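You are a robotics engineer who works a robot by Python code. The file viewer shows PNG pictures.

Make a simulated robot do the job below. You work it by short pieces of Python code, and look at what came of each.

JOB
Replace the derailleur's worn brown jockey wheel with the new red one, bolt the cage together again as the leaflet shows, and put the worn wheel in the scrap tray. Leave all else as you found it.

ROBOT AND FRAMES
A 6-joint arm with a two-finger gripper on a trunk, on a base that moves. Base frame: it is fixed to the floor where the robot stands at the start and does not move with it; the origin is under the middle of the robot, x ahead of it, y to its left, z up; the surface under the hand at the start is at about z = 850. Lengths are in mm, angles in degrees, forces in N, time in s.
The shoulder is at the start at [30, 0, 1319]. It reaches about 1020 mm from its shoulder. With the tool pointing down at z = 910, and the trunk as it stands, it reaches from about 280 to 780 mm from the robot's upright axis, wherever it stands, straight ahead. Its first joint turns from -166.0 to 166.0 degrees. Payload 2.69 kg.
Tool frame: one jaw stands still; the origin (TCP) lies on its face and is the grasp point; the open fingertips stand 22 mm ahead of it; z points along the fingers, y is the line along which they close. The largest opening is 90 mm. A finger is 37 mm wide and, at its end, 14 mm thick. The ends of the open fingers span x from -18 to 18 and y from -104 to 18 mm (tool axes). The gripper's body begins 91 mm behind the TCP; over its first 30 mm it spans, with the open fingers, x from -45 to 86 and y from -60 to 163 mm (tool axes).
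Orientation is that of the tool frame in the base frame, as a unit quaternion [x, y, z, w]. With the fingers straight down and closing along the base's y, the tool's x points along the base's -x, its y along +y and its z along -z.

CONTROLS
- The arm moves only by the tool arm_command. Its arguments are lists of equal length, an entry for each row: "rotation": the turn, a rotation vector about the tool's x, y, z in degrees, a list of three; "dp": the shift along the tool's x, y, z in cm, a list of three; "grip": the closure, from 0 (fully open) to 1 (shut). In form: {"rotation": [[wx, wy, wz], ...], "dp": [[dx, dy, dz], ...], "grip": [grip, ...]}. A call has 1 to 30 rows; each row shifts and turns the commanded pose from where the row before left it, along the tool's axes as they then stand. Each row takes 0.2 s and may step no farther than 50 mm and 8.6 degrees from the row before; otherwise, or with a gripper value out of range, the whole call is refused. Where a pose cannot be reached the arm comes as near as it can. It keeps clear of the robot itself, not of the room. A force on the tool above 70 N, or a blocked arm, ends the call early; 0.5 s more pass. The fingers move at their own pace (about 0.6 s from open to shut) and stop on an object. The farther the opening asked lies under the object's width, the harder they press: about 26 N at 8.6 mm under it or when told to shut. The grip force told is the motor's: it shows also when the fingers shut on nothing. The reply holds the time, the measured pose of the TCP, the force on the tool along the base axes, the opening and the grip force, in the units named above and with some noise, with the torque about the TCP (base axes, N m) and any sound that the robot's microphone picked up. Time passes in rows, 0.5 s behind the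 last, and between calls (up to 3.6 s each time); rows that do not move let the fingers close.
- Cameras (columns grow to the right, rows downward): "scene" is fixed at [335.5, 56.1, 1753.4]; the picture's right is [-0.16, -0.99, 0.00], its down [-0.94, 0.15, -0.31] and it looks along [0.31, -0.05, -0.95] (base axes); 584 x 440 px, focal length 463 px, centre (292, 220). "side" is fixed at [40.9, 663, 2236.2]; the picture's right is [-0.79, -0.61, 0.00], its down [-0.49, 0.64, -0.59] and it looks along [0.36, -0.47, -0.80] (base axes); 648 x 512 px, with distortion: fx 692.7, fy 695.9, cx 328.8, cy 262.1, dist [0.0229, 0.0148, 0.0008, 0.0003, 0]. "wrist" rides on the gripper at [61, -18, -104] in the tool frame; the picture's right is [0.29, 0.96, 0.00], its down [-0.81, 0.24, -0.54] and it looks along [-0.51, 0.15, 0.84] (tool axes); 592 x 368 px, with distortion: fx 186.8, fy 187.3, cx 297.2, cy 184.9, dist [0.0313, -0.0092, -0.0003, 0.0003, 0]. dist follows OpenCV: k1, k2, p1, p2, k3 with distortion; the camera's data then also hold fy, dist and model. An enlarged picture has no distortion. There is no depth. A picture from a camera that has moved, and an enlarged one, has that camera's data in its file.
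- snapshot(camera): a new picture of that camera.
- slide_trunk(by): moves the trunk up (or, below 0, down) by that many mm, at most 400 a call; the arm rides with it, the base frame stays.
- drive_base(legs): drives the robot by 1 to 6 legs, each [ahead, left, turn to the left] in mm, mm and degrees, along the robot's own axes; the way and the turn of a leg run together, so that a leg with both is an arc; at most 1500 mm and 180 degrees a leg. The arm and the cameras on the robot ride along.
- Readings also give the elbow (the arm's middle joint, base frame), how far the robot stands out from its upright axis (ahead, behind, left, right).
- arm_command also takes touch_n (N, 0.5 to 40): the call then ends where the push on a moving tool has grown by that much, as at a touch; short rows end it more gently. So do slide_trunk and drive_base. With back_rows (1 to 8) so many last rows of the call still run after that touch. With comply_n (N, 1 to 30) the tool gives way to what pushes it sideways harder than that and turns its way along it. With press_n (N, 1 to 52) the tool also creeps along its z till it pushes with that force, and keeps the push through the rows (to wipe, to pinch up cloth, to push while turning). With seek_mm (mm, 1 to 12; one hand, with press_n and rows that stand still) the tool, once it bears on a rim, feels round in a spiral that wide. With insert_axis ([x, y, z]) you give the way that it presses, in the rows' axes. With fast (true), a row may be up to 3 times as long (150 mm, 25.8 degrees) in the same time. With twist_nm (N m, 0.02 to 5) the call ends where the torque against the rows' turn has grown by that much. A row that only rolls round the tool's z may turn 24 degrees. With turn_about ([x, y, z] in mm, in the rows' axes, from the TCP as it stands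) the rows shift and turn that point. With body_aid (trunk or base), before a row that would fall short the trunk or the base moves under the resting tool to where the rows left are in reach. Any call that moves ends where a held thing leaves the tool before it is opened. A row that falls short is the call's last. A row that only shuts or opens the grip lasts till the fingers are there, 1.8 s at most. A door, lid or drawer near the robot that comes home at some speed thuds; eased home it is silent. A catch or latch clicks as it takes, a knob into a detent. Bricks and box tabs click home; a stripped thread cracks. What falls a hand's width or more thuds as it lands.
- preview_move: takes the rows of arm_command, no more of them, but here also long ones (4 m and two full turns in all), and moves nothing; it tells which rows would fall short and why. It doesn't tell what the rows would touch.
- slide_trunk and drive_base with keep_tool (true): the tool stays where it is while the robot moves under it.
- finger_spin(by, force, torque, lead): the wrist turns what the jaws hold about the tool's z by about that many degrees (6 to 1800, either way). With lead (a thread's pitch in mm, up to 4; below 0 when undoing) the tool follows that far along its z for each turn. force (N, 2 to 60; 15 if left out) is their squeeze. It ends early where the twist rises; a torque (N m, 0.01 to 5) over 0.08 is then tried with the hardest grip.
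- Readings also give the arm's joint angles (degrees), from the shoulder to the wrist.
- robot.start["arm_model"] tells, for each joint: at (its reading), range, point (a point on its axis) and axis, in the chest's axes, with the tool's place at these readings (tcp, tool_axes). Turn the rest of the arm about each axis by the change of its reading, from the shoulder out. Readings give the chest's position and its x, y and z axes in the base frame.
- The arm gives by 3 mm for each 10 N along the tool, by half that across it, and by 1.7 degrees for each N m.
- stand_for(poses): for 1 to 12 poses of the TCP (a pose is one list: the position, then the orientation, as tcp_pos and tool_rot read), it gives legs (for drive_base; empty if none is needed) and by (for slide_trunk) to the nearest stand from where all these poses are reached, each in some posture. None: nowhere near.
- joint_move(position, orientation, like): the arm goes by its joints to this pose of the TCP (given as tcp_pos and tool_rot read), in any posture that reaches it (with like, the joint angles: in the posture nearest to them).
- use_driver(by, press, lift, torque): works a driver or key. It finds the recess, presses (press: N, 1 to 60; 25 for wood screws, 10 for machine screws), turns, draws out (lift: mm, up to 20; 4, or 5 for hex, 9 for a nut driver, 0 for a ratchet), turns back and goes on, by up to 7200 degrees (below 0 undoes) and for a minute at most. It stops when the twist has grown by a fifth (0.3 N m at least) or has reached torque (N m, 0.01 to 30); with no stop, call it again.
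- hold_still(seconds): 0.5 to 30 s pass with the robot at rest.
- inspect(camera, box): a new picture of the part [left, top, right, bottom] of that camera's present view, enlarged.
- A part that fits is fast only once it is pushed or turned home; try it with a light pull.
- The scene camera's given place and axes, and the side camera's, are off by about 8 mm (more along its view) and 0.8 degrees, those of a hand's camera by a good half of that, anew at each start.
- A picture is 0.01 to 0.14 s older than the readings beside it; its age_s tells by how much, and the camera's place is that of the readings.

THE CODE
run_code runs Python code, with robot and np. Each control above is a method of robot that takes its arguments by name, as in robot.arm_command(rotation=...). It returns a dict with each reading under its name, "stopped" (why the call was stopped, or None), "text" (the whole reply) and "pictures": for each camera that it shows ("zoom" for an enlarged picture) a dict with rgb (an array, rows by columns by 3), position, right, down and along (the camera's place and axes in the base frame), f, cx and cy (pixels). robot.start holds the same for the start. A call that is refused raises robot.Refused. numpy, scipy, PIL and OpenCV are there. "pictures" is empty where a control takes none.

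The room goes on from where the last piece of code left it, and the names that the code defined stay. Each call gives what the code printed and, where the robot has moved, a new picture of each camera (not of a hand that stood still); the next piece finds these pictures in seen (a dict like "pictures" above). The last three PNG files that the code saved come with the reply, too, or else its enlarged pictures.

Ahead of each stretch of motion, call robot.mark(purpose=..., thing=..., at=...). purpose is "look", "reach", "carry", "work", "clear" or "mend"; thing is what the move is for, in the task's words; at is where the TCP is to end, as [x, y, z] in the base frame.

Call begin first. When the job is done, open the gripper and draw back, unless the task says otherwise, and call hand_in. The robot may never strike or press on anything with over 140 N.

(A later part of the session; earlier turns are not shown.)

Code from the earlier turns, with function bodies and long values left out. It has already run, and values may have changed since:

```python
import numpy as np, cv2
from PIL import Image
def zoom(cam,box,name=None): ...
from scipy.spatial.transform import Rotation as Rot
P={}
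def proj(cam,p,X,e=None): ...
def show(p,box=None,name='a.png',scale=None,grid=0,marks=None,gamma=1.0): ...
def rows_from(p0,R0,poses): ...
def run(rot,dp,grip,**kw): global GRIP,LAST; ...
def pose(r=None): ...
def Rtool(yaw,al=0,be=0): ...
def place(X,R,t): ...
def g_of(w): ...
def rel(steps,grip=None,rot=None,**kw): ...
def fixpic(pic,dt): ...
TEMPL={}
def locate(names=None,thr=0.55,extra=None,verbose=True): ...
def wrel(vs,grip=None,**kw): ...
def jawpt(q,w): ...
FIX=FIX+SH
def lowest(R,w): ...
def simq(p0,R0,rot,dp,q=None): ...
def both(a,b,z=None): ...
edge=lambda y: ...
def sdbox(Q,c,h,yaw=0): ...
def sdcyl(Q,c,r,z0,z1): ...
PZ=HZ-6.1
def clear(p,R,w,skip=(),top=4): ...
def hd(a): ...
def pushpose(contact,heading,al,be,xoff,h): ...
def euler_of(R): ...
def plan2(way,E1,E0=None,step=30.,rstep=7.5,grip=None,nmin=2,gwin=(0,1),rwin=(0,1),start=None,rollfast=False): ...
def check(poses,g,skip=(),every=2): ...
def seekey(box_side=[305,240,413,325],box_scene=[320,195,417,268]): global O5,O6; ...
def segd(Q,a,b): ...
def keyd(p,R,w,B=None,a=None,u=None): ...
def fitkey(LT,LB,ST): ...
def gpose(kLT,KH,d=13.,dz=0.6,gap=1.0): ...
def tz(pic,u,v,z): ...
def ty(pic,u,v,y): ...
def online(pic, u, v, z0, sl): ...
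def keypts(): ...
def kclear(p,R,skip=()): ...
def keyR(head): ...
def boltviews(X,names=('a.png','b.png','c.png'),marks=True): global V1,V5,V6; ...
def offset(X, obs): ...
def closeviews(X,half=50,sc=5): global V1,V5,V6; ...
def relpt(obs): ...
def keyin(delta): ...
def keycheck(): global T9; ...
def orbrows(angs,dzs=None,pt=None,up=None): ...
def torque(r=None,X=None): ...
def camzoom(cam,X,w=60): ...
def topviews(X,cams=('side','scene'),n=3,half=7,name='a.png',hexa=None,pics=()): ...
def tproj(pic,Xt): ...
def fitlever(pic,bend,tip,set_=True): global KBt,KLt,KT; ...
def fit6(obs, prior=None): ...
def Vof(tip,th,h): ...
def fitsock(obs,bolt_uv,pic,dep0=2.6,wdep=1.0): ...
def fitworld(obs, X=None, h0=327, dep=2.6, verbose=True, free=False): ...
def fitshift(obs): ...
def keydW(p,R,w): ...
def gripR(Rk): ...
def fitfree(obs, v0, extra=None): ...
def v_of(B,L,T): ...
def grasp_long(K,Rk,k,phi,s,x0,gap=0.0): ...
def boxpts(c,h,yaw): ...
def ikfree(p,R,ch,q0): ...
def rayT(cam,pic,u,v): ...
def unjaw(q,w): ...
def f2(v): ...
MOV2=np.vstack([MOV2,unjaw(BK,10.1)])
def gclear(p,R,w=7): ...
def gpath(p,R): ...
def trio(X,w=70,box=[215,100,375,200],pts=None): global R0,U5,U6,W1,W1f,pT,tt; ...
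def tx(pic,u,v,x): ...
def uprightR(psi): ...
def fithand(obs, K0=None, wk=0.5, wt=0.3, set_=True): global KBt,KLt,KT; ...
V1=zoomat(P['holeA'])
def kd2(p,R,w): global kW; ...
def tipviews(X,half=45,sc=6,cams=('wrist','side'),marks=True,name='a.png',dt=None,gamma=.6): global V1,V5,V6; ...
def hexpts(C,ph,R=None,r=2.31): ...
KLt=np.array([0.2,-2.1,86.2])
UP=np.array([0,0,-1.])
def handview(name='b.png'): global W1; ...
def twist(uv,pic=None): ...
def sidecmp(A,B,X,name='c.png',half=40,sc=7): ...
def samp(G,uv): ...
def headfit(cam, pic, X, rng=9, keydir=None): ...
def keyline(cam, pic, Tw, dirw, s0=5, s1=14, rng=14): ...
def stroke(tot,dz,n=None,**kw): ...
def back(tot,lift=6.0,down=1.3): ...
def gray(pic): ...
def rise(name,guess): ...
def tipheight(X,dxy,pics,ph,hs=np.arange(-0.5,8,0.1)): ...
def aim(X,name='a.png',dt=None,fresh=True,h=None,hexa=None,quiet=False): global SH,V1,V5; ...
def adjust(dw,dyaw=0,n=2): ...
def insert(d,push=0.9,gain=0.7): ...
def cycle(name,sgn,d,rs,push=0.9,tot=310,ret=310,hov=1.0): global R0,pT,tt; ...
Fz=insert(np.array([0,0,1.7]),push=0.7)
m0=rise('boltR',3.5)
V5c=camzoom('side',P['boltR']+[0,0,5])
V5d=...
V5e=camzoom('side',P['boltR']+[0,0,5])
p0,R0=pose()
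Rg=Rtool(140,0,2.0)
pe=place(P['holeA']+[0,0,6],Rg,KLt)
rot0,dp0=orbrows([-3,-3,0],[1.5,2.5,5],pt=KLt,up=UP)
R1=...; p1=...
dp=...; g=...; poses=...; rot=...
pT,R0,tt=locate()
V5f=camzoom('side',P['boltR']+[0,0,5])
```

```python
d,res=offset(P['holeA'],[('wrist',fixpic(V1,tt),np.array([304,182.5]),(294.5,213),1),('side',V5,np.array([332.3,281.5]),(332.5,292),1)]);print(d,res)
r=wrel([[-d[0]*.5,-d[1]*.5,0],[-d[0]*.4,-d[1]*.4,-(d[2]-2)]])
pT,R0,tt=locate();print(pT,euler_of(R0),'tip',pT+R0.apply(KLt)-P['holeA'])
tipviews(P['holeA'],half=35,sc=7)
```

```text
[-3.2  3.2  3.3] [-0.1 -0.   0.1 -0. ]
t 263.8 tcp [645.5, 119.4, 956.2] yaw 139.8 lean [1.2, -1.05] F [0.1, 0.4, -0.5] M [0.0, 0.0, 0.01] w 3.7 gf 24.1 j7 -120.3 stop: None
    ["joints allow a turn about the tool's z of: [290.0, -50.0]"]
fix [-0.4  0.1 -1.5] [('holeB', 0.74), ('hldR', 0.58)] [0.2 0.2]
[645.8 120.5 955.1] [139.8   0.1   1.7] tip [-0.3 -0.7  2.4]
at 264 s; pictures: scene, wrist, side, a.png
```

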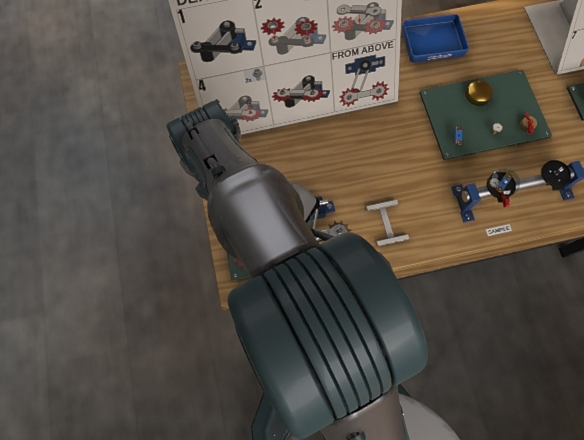

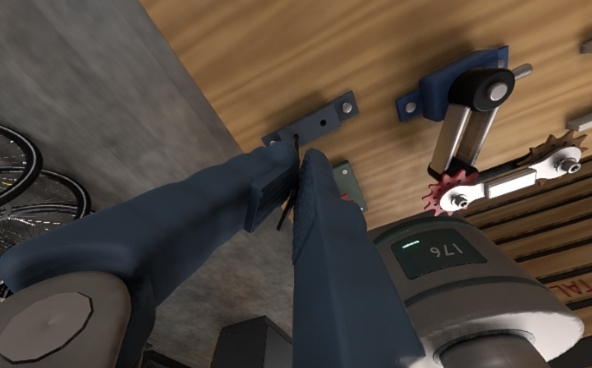

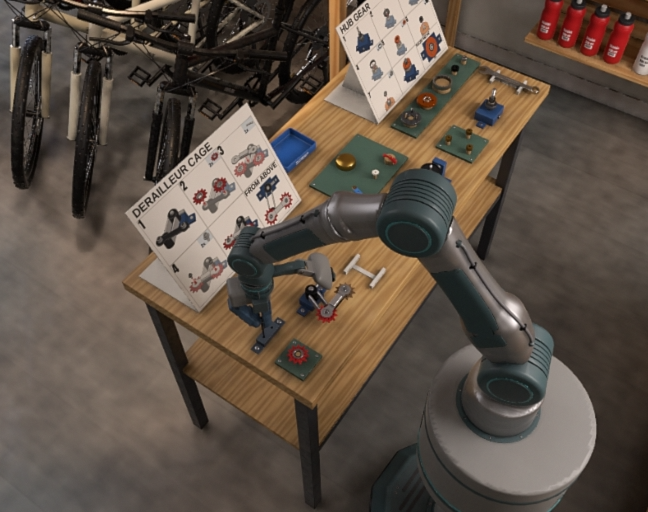

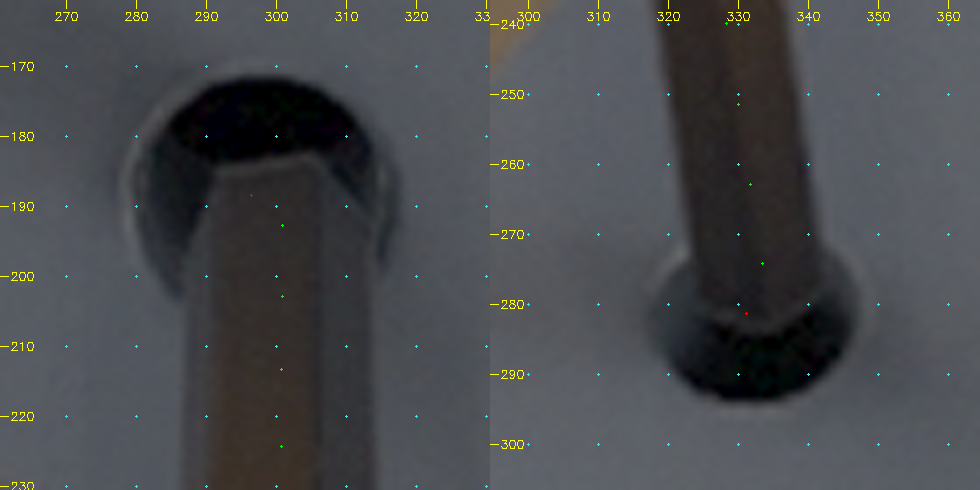

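```python
p0,R0=pose();T0=p0+R0.apply(KLt);E0=euler_of(R0);poses=[]
for dz,be,sx in ((-2.5,1.7,0),(-5.5,2.0,0),(-8.5,3.2,0),(-11,4.8,0.2),(-13,6,0.4),(-14.2,6.5,0.5)):
    Rk=Rtool(E0[0],E0[1],be);poses.append((place(T0+[0.25,0.15,dz]+hd(E0[0]+180)*sx,Rk,KLt),Rk))
rot,dp=rows_from(p0,R0,poses)
r=run(rot+[[0,0,0]]*2,dp+[[0,0,0]]*2,[1.]*8,touch_n=5)
pT,R0,tt=locate();print(pT,euler_of(R0),'tip',pT+R0.apply(KLt)-P['holeA'])
tipviews(P['holeA'],half=35,sc=7);handview()
```

```text
t 266.2 tcp [641.3, 123.0, 941.2] yaw 139.7 lean [5.05, -4.17] F [0.2, 0.6, 0.1] M [0.06, -0.01, 0.04] w 3.7 gf 23.4 j7 -112.5 stop: None
    ['mean force: [-0.24, 0.6, -0.02]', "joints allow a turn about the tool's z of: [280.0, -60.0]"]
fix [ 0.1  1.7 -0.5] [('holeA', 0.55), ('holeB', 0.74), ('hldR', 0.58)] [0.4 0.9 0.5]
[641.9 124.  941.5] [139.7  -0.1   6.6] tip [  1.6  -1.9 -10.6]
at 266 s; pictures: scene, wrist, side, a.png, b.png
```

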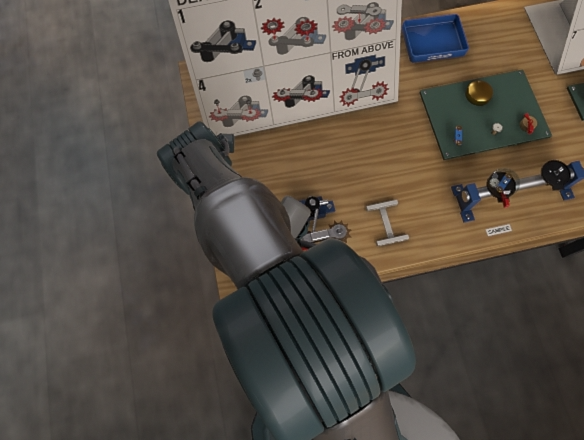

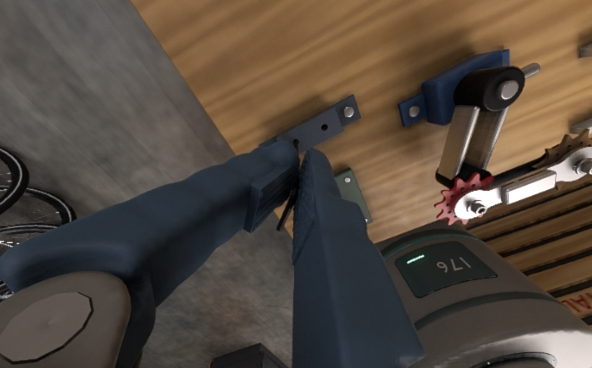

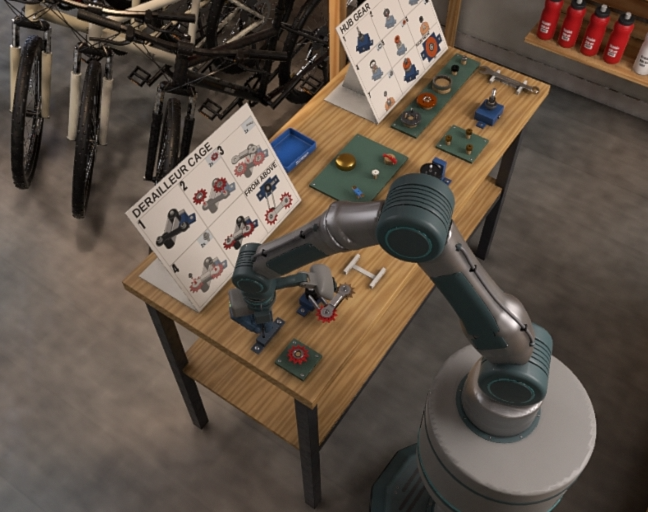

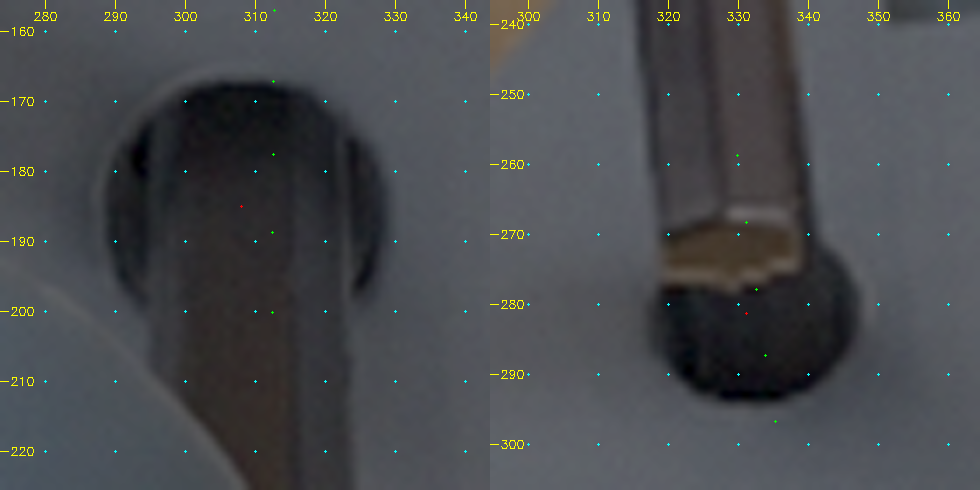

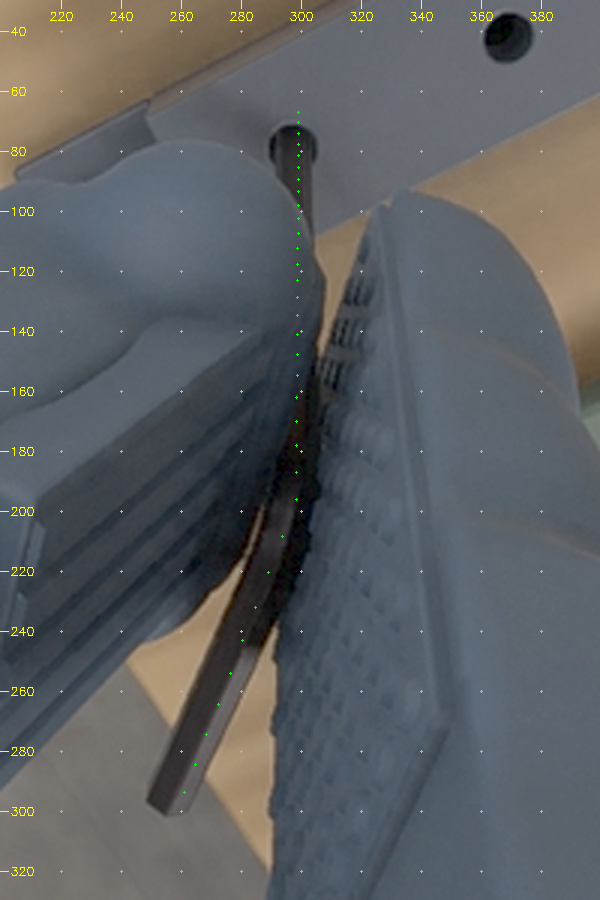

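```python
Cp=(P['boltL']+P['boltR'])/2;Cp[2]=PZ
ux=(P['boltR']-P['boltL'])*[1,1,0];LR=np.linalg.norm(ux);ux/=LR;vx=np.cross([0,0,1.],ux);print(Cp,ux,vx,LR)
Z1=fixpic(zoom('wrist',[425,120,592,224]),tt);show(Z1,None,'a.png',scale=2,gamma=.7,grid=20)
Z5=camzoom('side',Cp,w=70);show(Z5,[100,60,560,460],'b.png',scale=2,gamma=.7,grid=20)
Z6=camzoom('scene',Cp,w=70);show(Z6,[60,60,520,400],'c.png',scale=2,gamma=.7,grid=20)
```

```text
[557.6 -29.7 918.7] [ 0.1 -1.  -0. ] [ 1.   0.1 -0. ] 74.36696978194557
at 266 s; pictures: a.png, b.png, c.png
```

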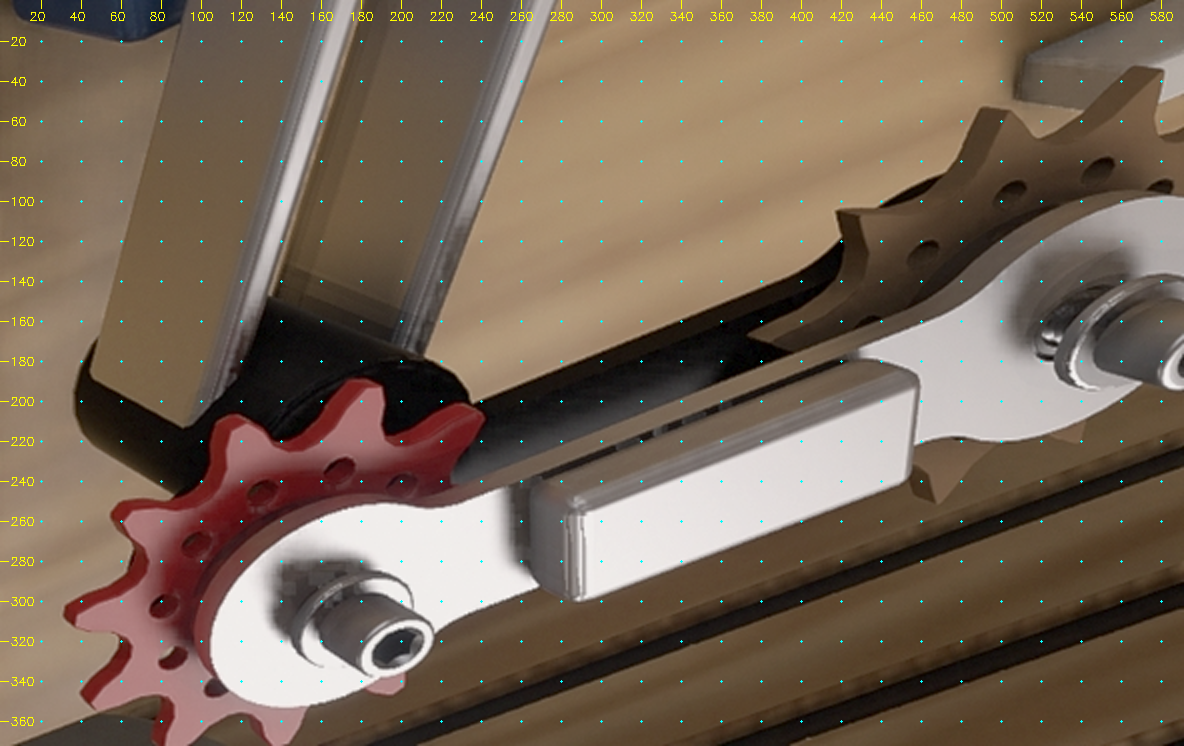

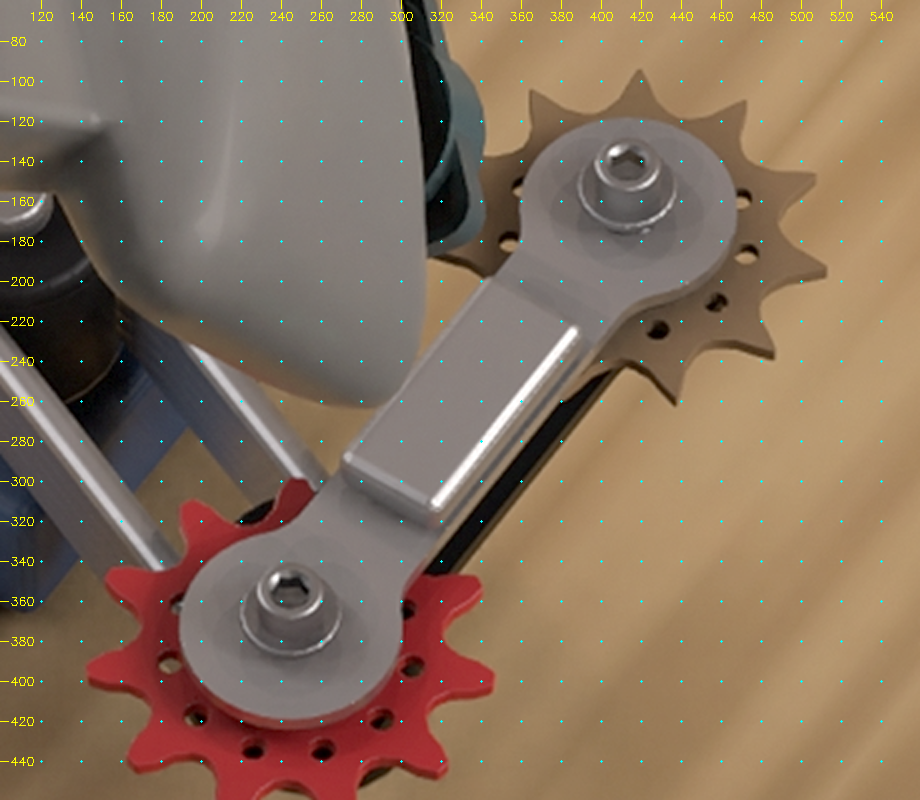

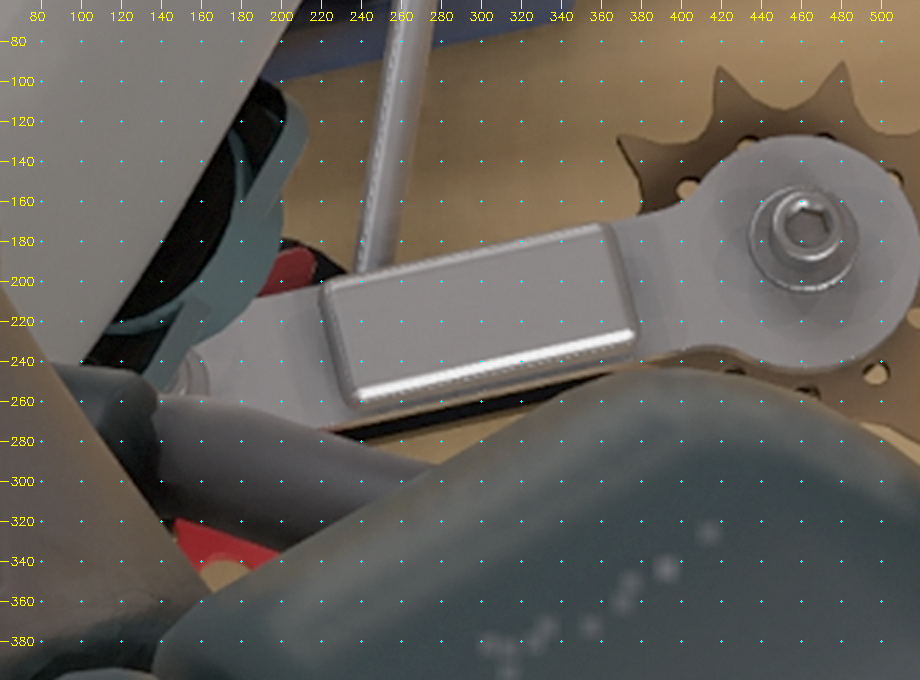

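```python
def section(w,al,rects,name,ppm=9,size=(520,420),org=(300,300),tcp=(0,0)):
    im=np.full((size[1],size[0],3),255,np.uint8)
    Rx=Rot.from_euler('x',-al,degrees=True)
    for (y0,z0,y1,z1) in rects: cv2.rectangle(im,(int(org[0]+y0*ppm),int(org[1]-z0*ppm)),(int(org[0]+y1*ppm),int(org[1]-z1*ppm)),(0,160,0),1)
    for Q,col in ((FIX+[0,1.2,0],(0,0,255)),(jawpt(MOV2,w)+[0,1.2,0],(255,0,0))):
        Q=Rx.apply(Q)
        for q in Q: cv2.circle(im,(int(org[0]+(q[1]+tcp[0])*ppm),int(org[1]+(q[2]-tcp[1])*ppm)),1,col,-1)
    cv2.circle(im,(int(org[0]+tcp[0]*ppm),int(org[1]-tcp[1]*ppm)),3,(0,0,0),-1)
    cv2.putText(im,'w %.0f al %.0f'%(w,al),(10,20),0,.6,(0,0,0),1)
    return im
pl=[(-7.7,0,7.7,-2.5),(-7,5,7,0),(-23,-5,23,-8)]
ims=[]
for w,al in ((17,12),(17,18),(17,24)):
    a=np.radians(al);tipz=21.5*np.cos(a)-0.7*np.sin(a);tz=-2.5+tipz;ty=7.0-0.7/np.cos(a)-(tz-5)*np.tan(a)
    ims.append(section(w,al,pl,'',tcp=(ty,tz)))
Image.fromarray(np.hstack(ims)).save('a.png')
wh=[(-23,0,23,-3),(-10,2.5,10,-5.5)]
ims=[]
for w,al in ((48,0),(48,8),(48,15)):
    a=np.radians(al);tz=-9+21.5*np.cos(a);ty=23-0.7/np.cos(a)-(tz)*np.tan(a)
    ims.append(section(w,al,wh,'',ppm=4.5,tcp=(ty,tz),org=(290,330)))
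Image.fromarray(np.hstack(ims)).save('b.png')
```

```text
at 266 s; pictures: a.png, b.png
```

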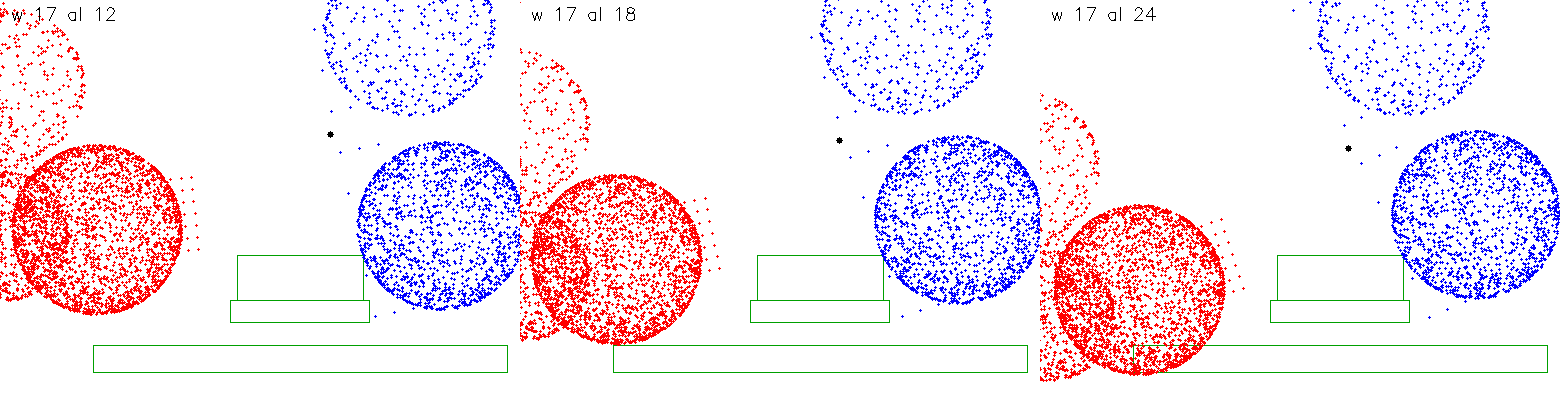

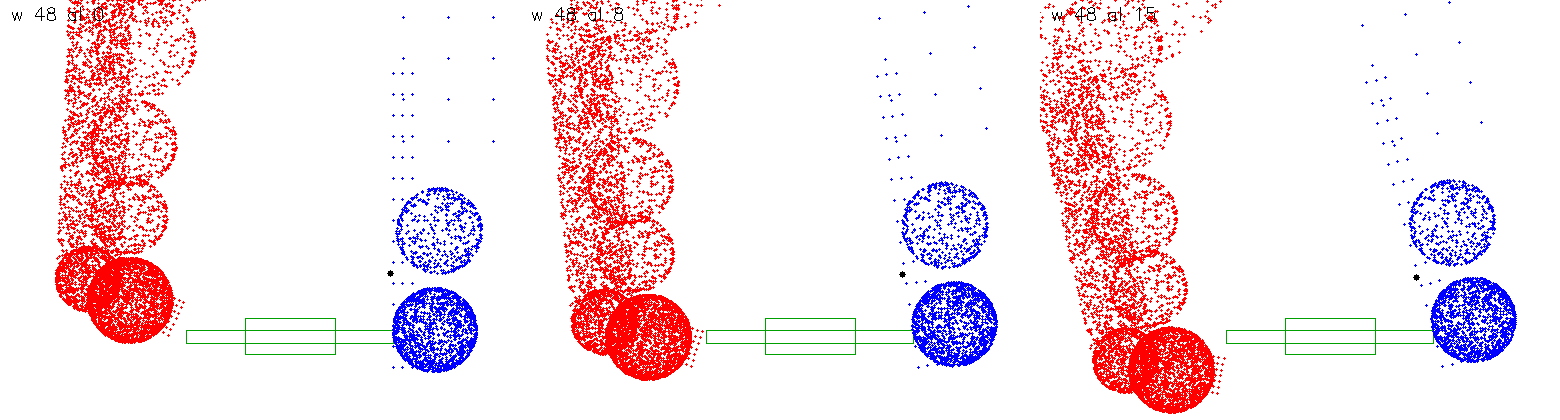

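```python
PYAW=float(np.degrees(np.arctan2(-ux[1],-ux[0])));print(PYAW)
ALP=20.
def platepose(gap=0.,up=0.):
    a=np.radians(ALP);tz=-3.5+21.5*np.cos(a)-0.7*np.sin(a);ty=7.0-0.7/np.cos(a)-(tz-5)*np.tan(a)
    return Cp+hd(PYAW+90)*(ty+gap)+[0,0,tz+up],Rtool(PYAW,ALP,0)
kW=dict(L=np.array([650.3,120.3,854.8]),B=np.array([640.4,128.6,946.2]),T=np.array([615,150,941.5]))
p0,R0=pose();pg,Rg=platepose(3.0,12.)
robot.mark(purpose='clear',thing='hex key',at=[float(v) for v in p0+R0.apply([0,2,-42])])
g20=g_of(20)
rot0=[[0,0,0]]*5;dp0=[[0,0,0],[0,0.1,0],[0,0.12,-0.3],[0,0,-1.5],[0,0,-2.4]]
p1=p0+R0.apply(np.sum(dp0,0)*10)
GRIP=g20
rot,dp,g,poses=plan2([p1+[-12,-14,14],np.array([590,30,990.]),np.array([562,-22,965.]),pg-tt],(PYAW,ALP,0),start=(p1,R0),step=28,grip=g_of(24),rwin=(0.12,0.95))
print(check(poses,g),[keydW(p,R,22) for p,R in poses][:6]);print(clear(*platepose(3,0),24),clear(*platepose(0,0),14))
GRIP=1.0
```

```text
93.29111587999431
rows 11 clear (5.9, 'fix', 'rib', 10) ik err 0.0 end q [ -1.   26.8 112.2  -0.8  61.2 -91.8] min|j6| 46.0 max dq [2.8 1.3 1.2 1.5 2.8 4. ]
(5.9, 5.031273177485813e-13) [np.float64(27.7), np.float64(34.1), np.float64(32.2), np.float64(37.4), np.float64(50.8), np.float64(69.7)]
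[(0.9, 'fix', 'rib'), (2.0, 'fix', 'wheelL'), (2.0, 'fix', 'wheelR'), (3.4, 'mov', 'wheelL')] [(-1.5, 'fix', 'rib'), (1.5, 'mov', 'rib'), (1.7, 'fix', 'wheelL'), (1.7, 'fix', 'wheelR')]
at 266 s; pictures: none, as the robot has not moved
```

```python
r=run(rot0,dp0,[g20]*5)
if not r['stopped']:
    robot.mark(purpose='reach',thing='outer cage plate',at=[float(v) for v in platepose(0,0)[0]])
    r=run(rot,dp,g)
pT,R0,tt=locate();print(pT,euler_of(R0),'want',pg)
U5=camzoom('side',np.array([640,128,910.]),w=90)
show(U5,None,'b.png',scale=1,gamma=.7,grid=40,marks=[(proj('side',U5,np.vstack([np.linspace(kW['L'],kW['B'],20),np.linspace(kW['B'],kW['T'],8)])),(0,255,0))])
def ribpts(Cc=None,u=None,v=None,n=None):
    Cc=Cp if Cc is None else Cc;u=ux if u is None else u;v=vx if v is None else v;n=np.array([0,0,1.]) if n is None else n
    return np.array([Cc+u*a+v*b+n*5 for a in np.linspace(-17,17,12) for b in (-7,7)])
W1=zoom('wrist',[200,60,400,240]);W1f=fixpic(W1,tt)
show(W1,None,'a.png',scale=2,gamma=.7,grid=20,marks=[(proj('wrist',W1f,ribpts()),(0,255,0)),(proj('wrist',W1f,P['boltR']+[0,0,3.5]),(255,0,0))])
```

```text
t 268.1 tcp [638.1, 124.8, 983.8] yaw 139.7 lean [4.9, -4.24] F [0.8, -0.2, -0.4] M [0.03, 0.0, -0.02] w 19.8 gf 0.0 j7 -113.2 stop: None
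    ["joints allow a turn about the tool's z of: [280.0, -60.0]"]
t 271.4 tcp [554.4, -31.7, 947.3] yaw 93.4 lean [-19.75, -1.39] F [-0.4, 0.9, 0.0] M [-0.01, -0.01, 0.0] w 23.0 gf 0.0 j7 -91.2 stop: None
    ["joints allow a turn about the tool's z of: [260.0, -80.0]"]
fix [-0.6 -0.3  0.2] [('blueR', 0.77), ('pivot', 0.81), ('boltL', 0.77), ('peg', 0.84), ('g1', 0.74), ('g3', 0.65)] [2.7 2.  6.4 1.1 1.4 0.7]
[553.2 -31.  946.9] [93.4 20.   0.2] want [552.6 -29.9 947.2]
at 271 s; pictures: scene, wrist, side, b.png, a.png
```

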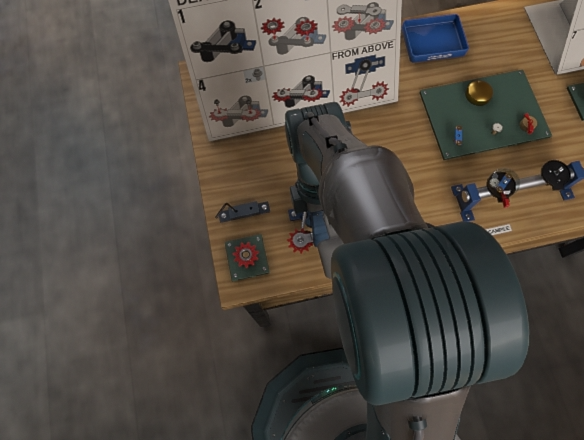

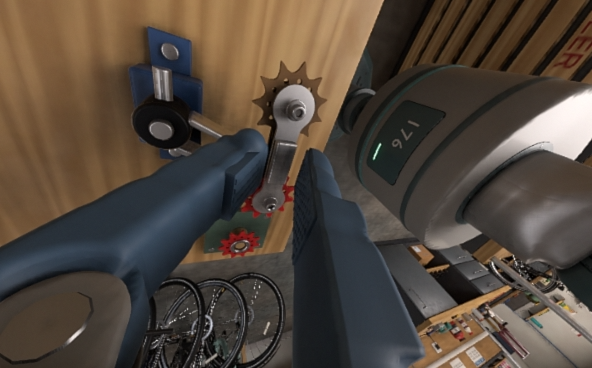

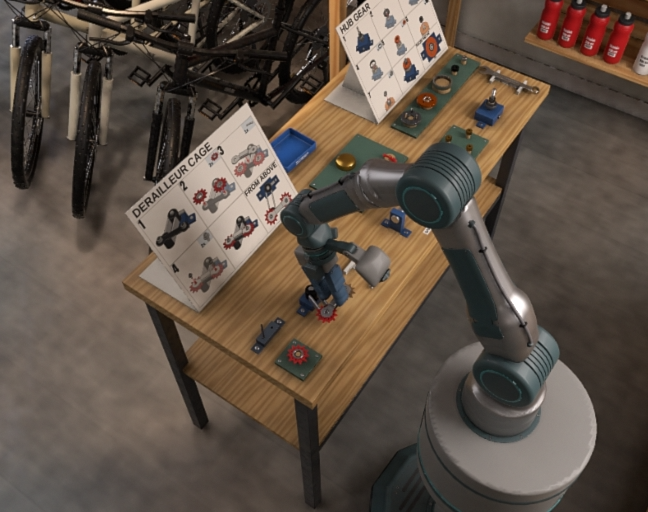

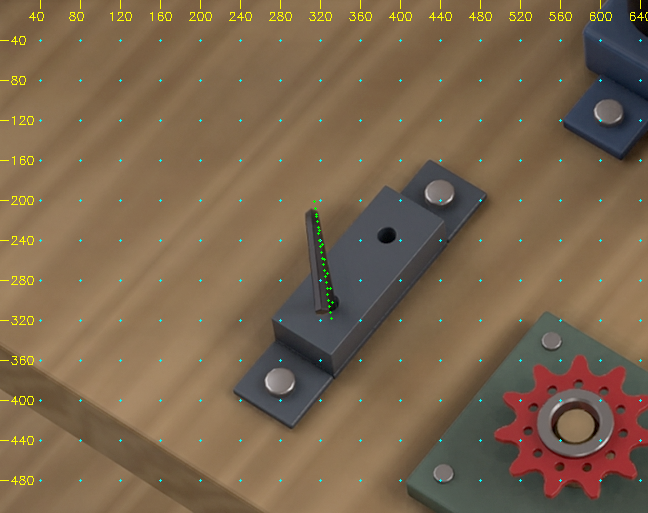

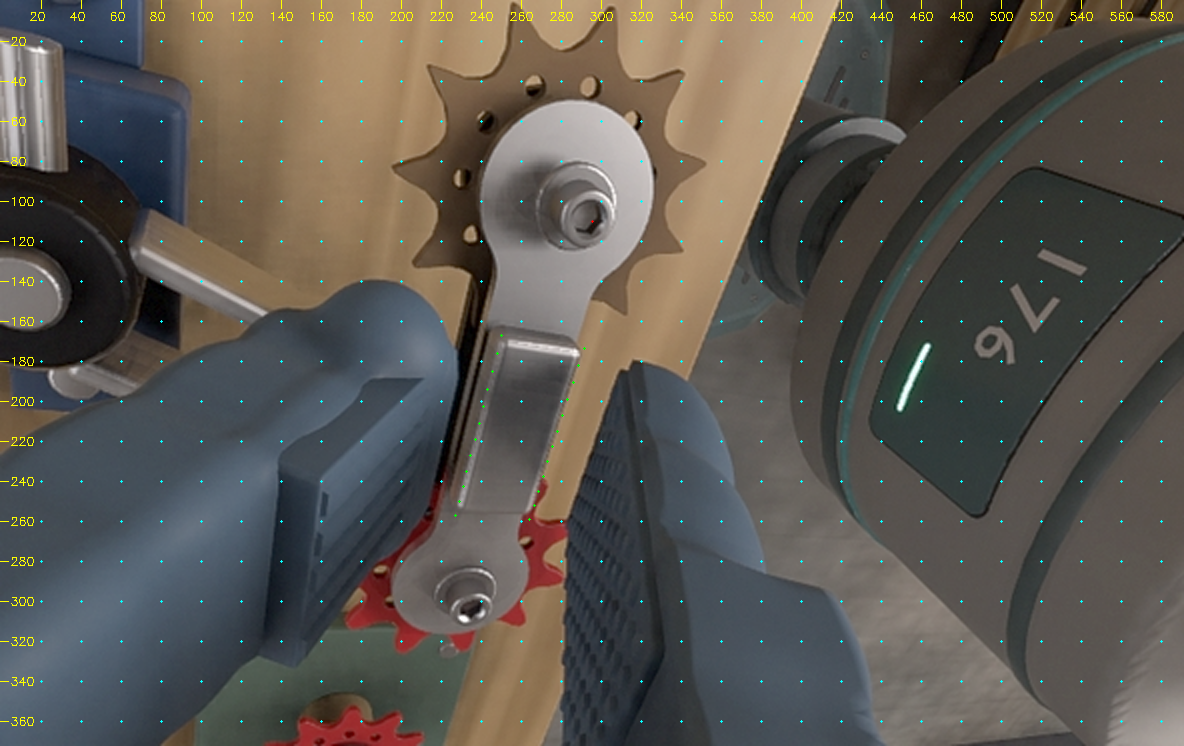

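```python
NAMES=[n for n in TEMPL if n not in ('boltL','boltR','keyMid','holeA')]
pg,Rg=platepose(0.8,0.)
dw=pg-pT;print(dw)
r=wrel([dw*[0,.4,.35],dw*[.2,.4,.35],dw*[.4,.2,.2],dw*[.4,0,.1],[0,0,0],[0,0,0]],touch_n=4)
pT,R0,tt=locate(NAMES);print(pT,euler_of(R0),'want',pg)
def facepts(p,R): return p+R.apply(np.array([[x,0.7,z] for x in (-15.5,15.5) for z in np.arange(1.5,22,2.5)]+[[x,0.7,21.5] for x in np.linspace(-15.5,15.5,9)]))
W1=zoom('wrist',[230,80,370,230]);W1f=fixpic(W1,tt)
show(W1,[130,0,460,373],'a.png',scale=3,gamma=.7,grid=20,marks=[(proj('wrist',W1f,ribpts()),(0,255,0)),(proj('wrist',W1f,facepts(pT,R0)),(255,0,0))])
U5=camzoom('side',Cp,w=60);show(U5,[60,40,590,470],'b.png',scale=2,gamma=.65,marks=[(proj('side',U5,ribpts()),(0,255,0)),(proj('side',U5,facepts(pT,R0)),(255,0,0))])
```

```text
[  1.5   1.2 -11.7]
t 272.8 tcp [553.8, -28.9, 935.8] yaw 93.4 lean [-19.75, -1.39] F [-1.3, 1.2, 1.0] M [0.02, 0.02, -0.02] w 23.0 gf 0.0 j7 -91.0 stop: None
    ['mean force: [-1.46, -0.31, 1.0]', "joints allow a turn about the tool's z of: [260.0, -80.0]"]
fix [-0.7  0.6 -0.2] [('blueR', 0.76), ('pivot', 0.81), ('peg', 0.85), ('g2', 0.74), ('g1', 0.78)] [1.6 0.9 1.  1.9 1.7]
[554.7 -29.4 936.2] [93.3 20.1  0.3] want [554.8 -29.8 935.2]
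at 273 s; pictures: scene, wrist, side, a.png, b.png
```

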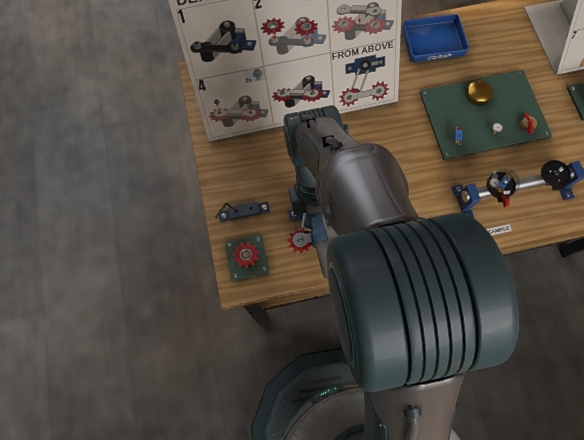

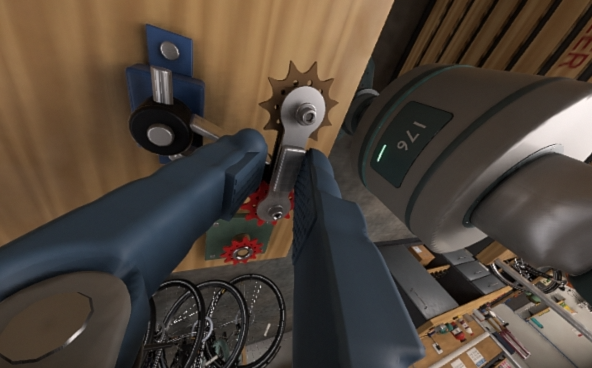

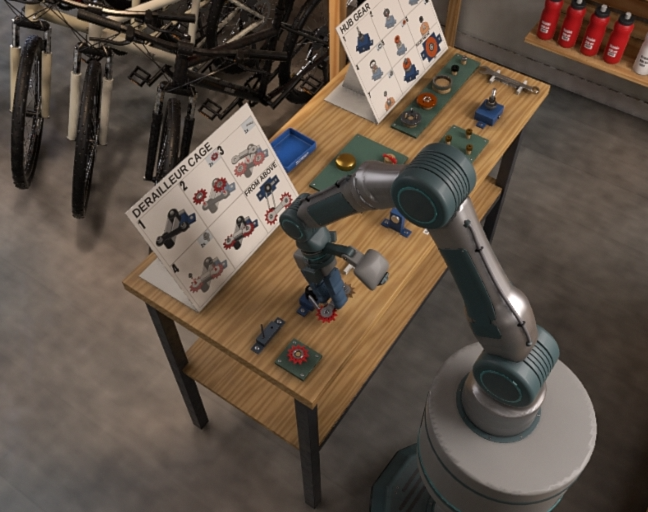

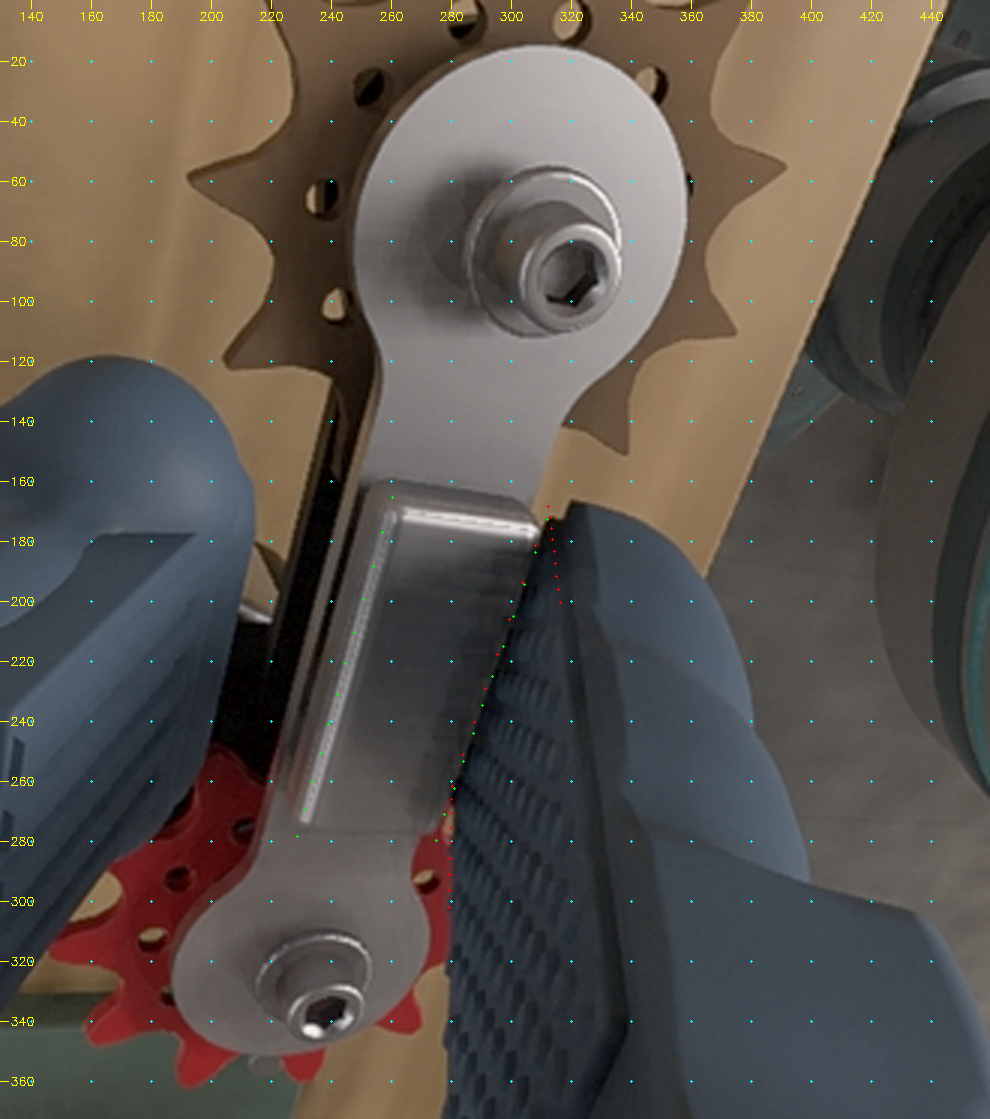

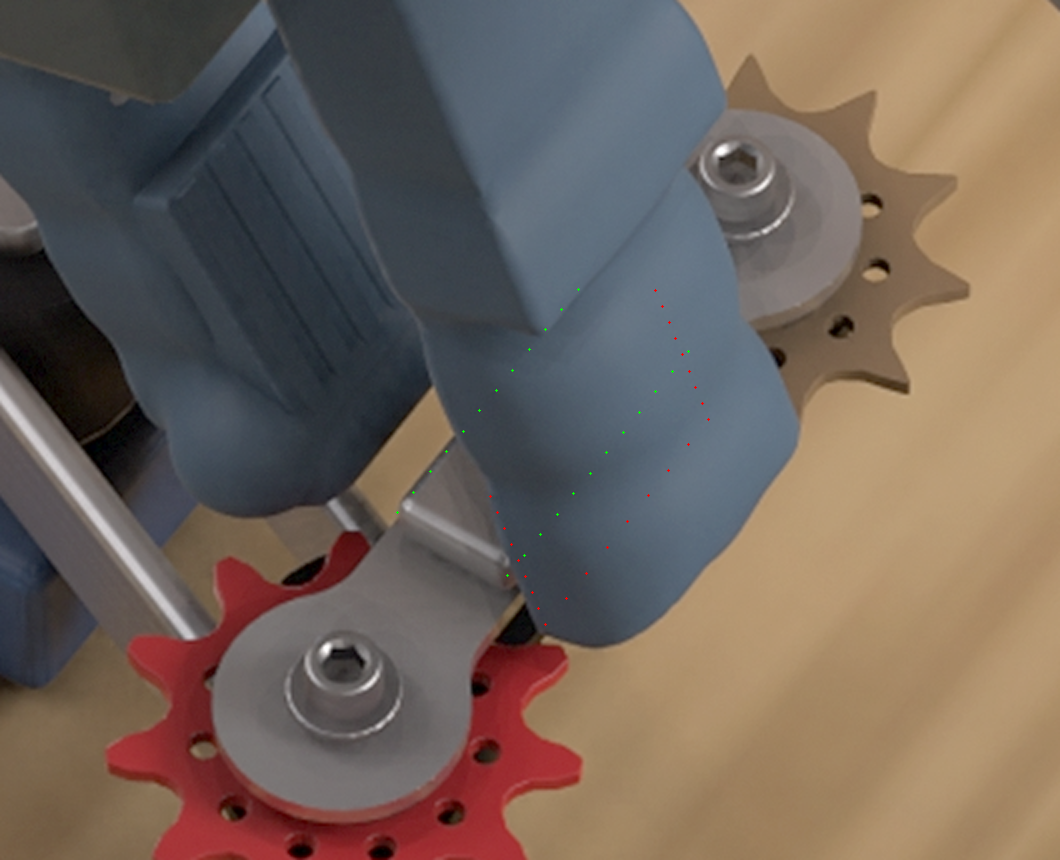

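```python
U5a=U5
r=rel([[0,0,0]]*4,grip=g_of(10.5))
pT,R0,tt=locate(NAMES);print(pT,euler_of(R0))
def plateviews(wb=[230,70,370,230]):
    global W1,W1f,U5
    W1=zoom('wrist',wb);W1f=fixpic(W1,tt)
    show(W1,[130,0,460,373],'a.png',scale=3,gamma=.7,grid=20)
    U5=camzoom('side',Cp,w=60);show(U5,[60,40,590,470],'b.png',scale=2,gamma=.65,grid=20)
plateviews()
```

```text
t 274.0 tcp [554.1, -28.9, 935.6] yaw 93.2 lean [-19.82, -1.45] F [-3.6, -0.6, -0.2] M [-0.01, 0.05, -0.06] w 13.3 gf 8.3 j7 -91.0 stop: None
    ['mean force: [-2.49, 0.06, 0.55]', "joints allow a turn about the tool's z of: [260.0, -80.0]"]
fix [-1.   0.7 -0.5] [('blueR', 0.76), ('pivot', 0.81), ('peg', 0.83), ('g1', 0.78)] [2.3 1.5 1.7 2.7]
[555.1 -29.5 935.9] [93.4 20.3  0.2]
at 274 s; pictures: scene, wrist, side, a.png, b.png
```

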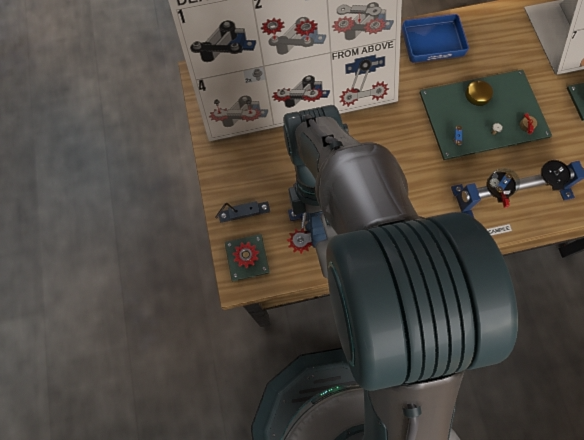

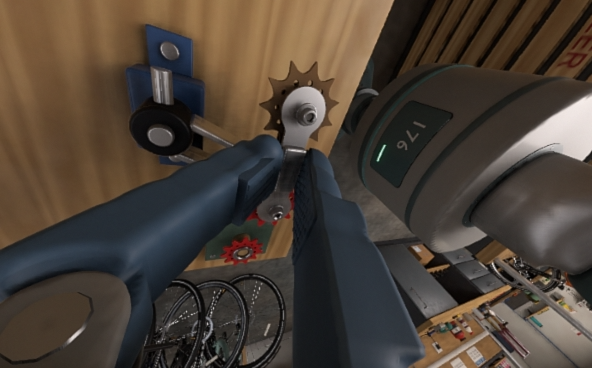

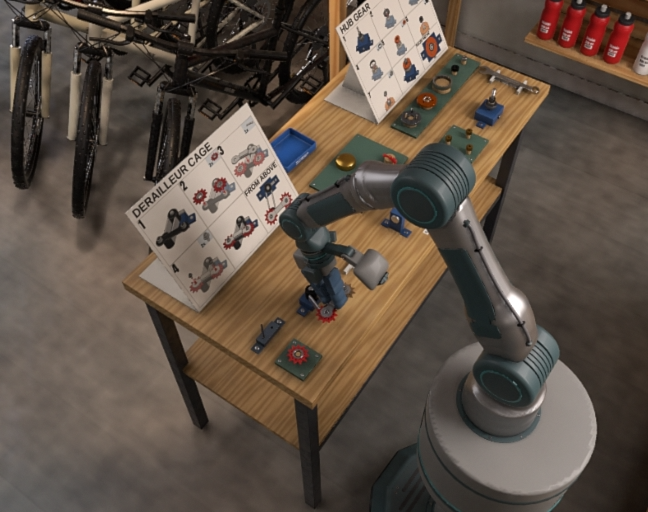

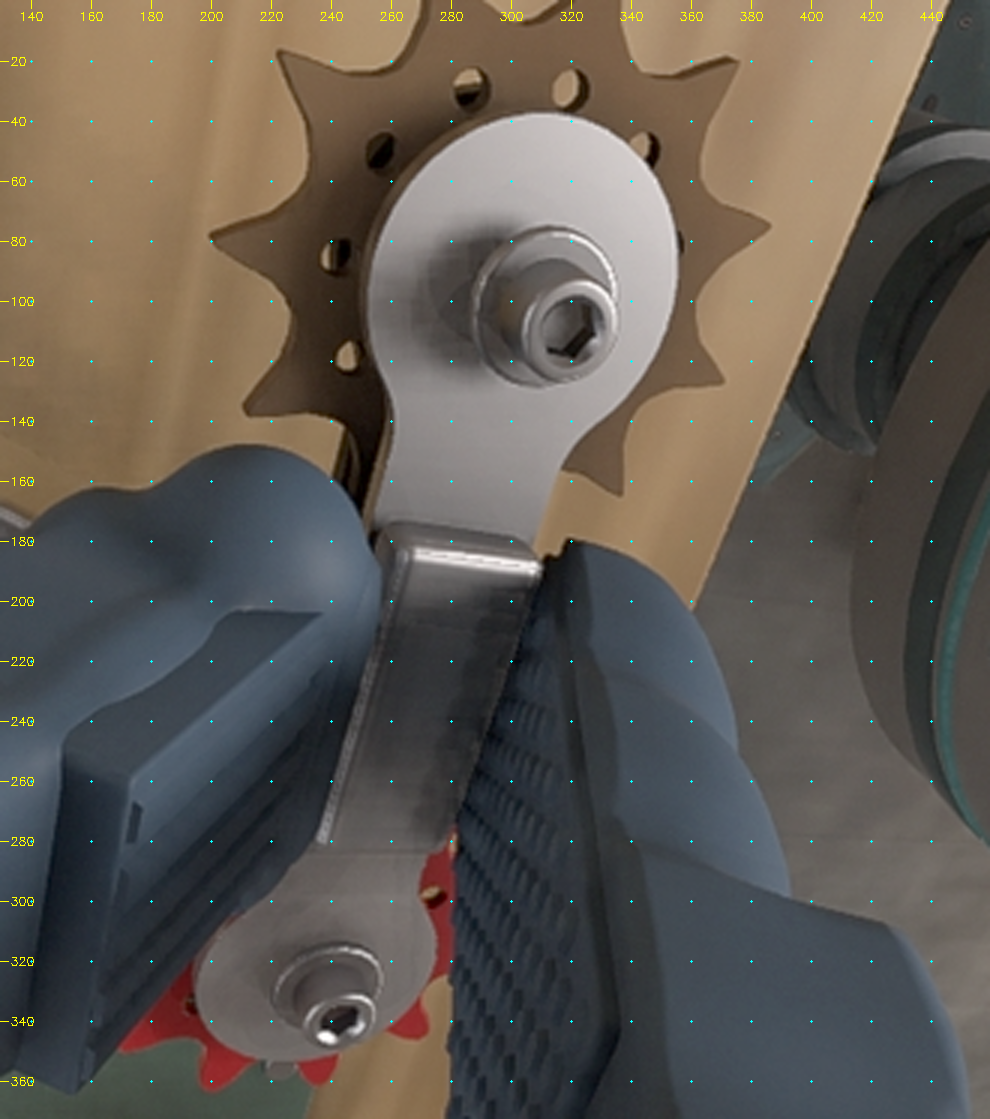

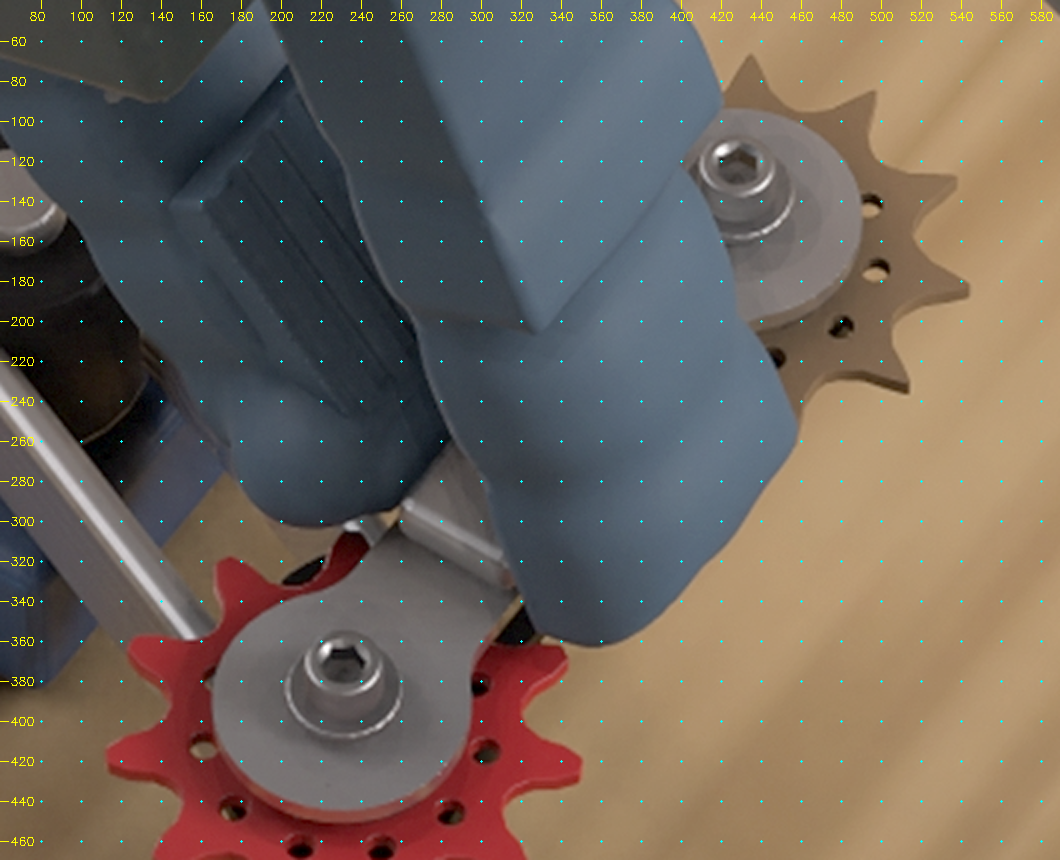

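```python
HG=np.array([P['boltL'][0],P['boltL'][1],PZ-2.5]);AX=np.cross(ux,[0,0,1.])
GP=(pT.copy(),R0)
def pQ(th,ph): return Rot.from_euler('z',ph,degrees=True)*Rot.from_rotvec(AX*th,degrees=True)
def hpose(th,ph,lift,sh=(0,0,0)):
    Q=pQ(th,ph);return HG+Q.apply(GP[0]-HG)+[0,0,lift]+np.array(sh,float),Q*GP[1]
PS=(0,0,0,(0,0,0))
def pmove(states,**kw):
    global PS
    p0,R0=hpose(*PS);rot,dp=rows_from(p0,R0,[hpose(*s) for s in states]);PS=states[-1]
    return run(rot+[[0,0,0]]*2,dp+[[0,0,0]]*2,[GRIP]*(len(rot)+2),**kw)
robot.mark(purpose='work',thing='outer cage plate: lift its right end and swing it aside',at=[float(v) for v in hpose(7,-40,0.85)[0]])
sh=(-0.4,0,0)
r=pmove([(1,0,0.15,sh),(2,0,0.3,sh),(3,0,0.45,sh)],touch_n=7)
pT,R0,tt=locate(NAMES);print(pT,euler_of(R0),'want',hpose(*PS)[0])
plateviews()
```

```text
t 275.2 tcp [554.3, -28.6, 937.7] yaw 92.2 lean [-19.52, -4.14] F [0.2, -0.3, -1.4] M [0.0, -0.01, -0.01] w 13.3 gf 8.0 j7 -87.2 stop: None
    ['mean force: [-0.75, -0.65, 0.0]', "joints allow a turn about the tool's z of: [260.0, -80.0]"]
fix [-0.3  0.3 -0.4] [('blueR', 0.7), ('pivot', 0.78), ('peg', 0.79), ('g1', 0.78), ('g3', 0.78)] [2.4 1.2 0.4 1.7 1.9]
[554.8 -28.1 937.8] [92.2 20.1  3.4] want [554.6 -28.4 938.2]
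at 275 s; pictures: scene, wrist, side, a.png, b.png
```

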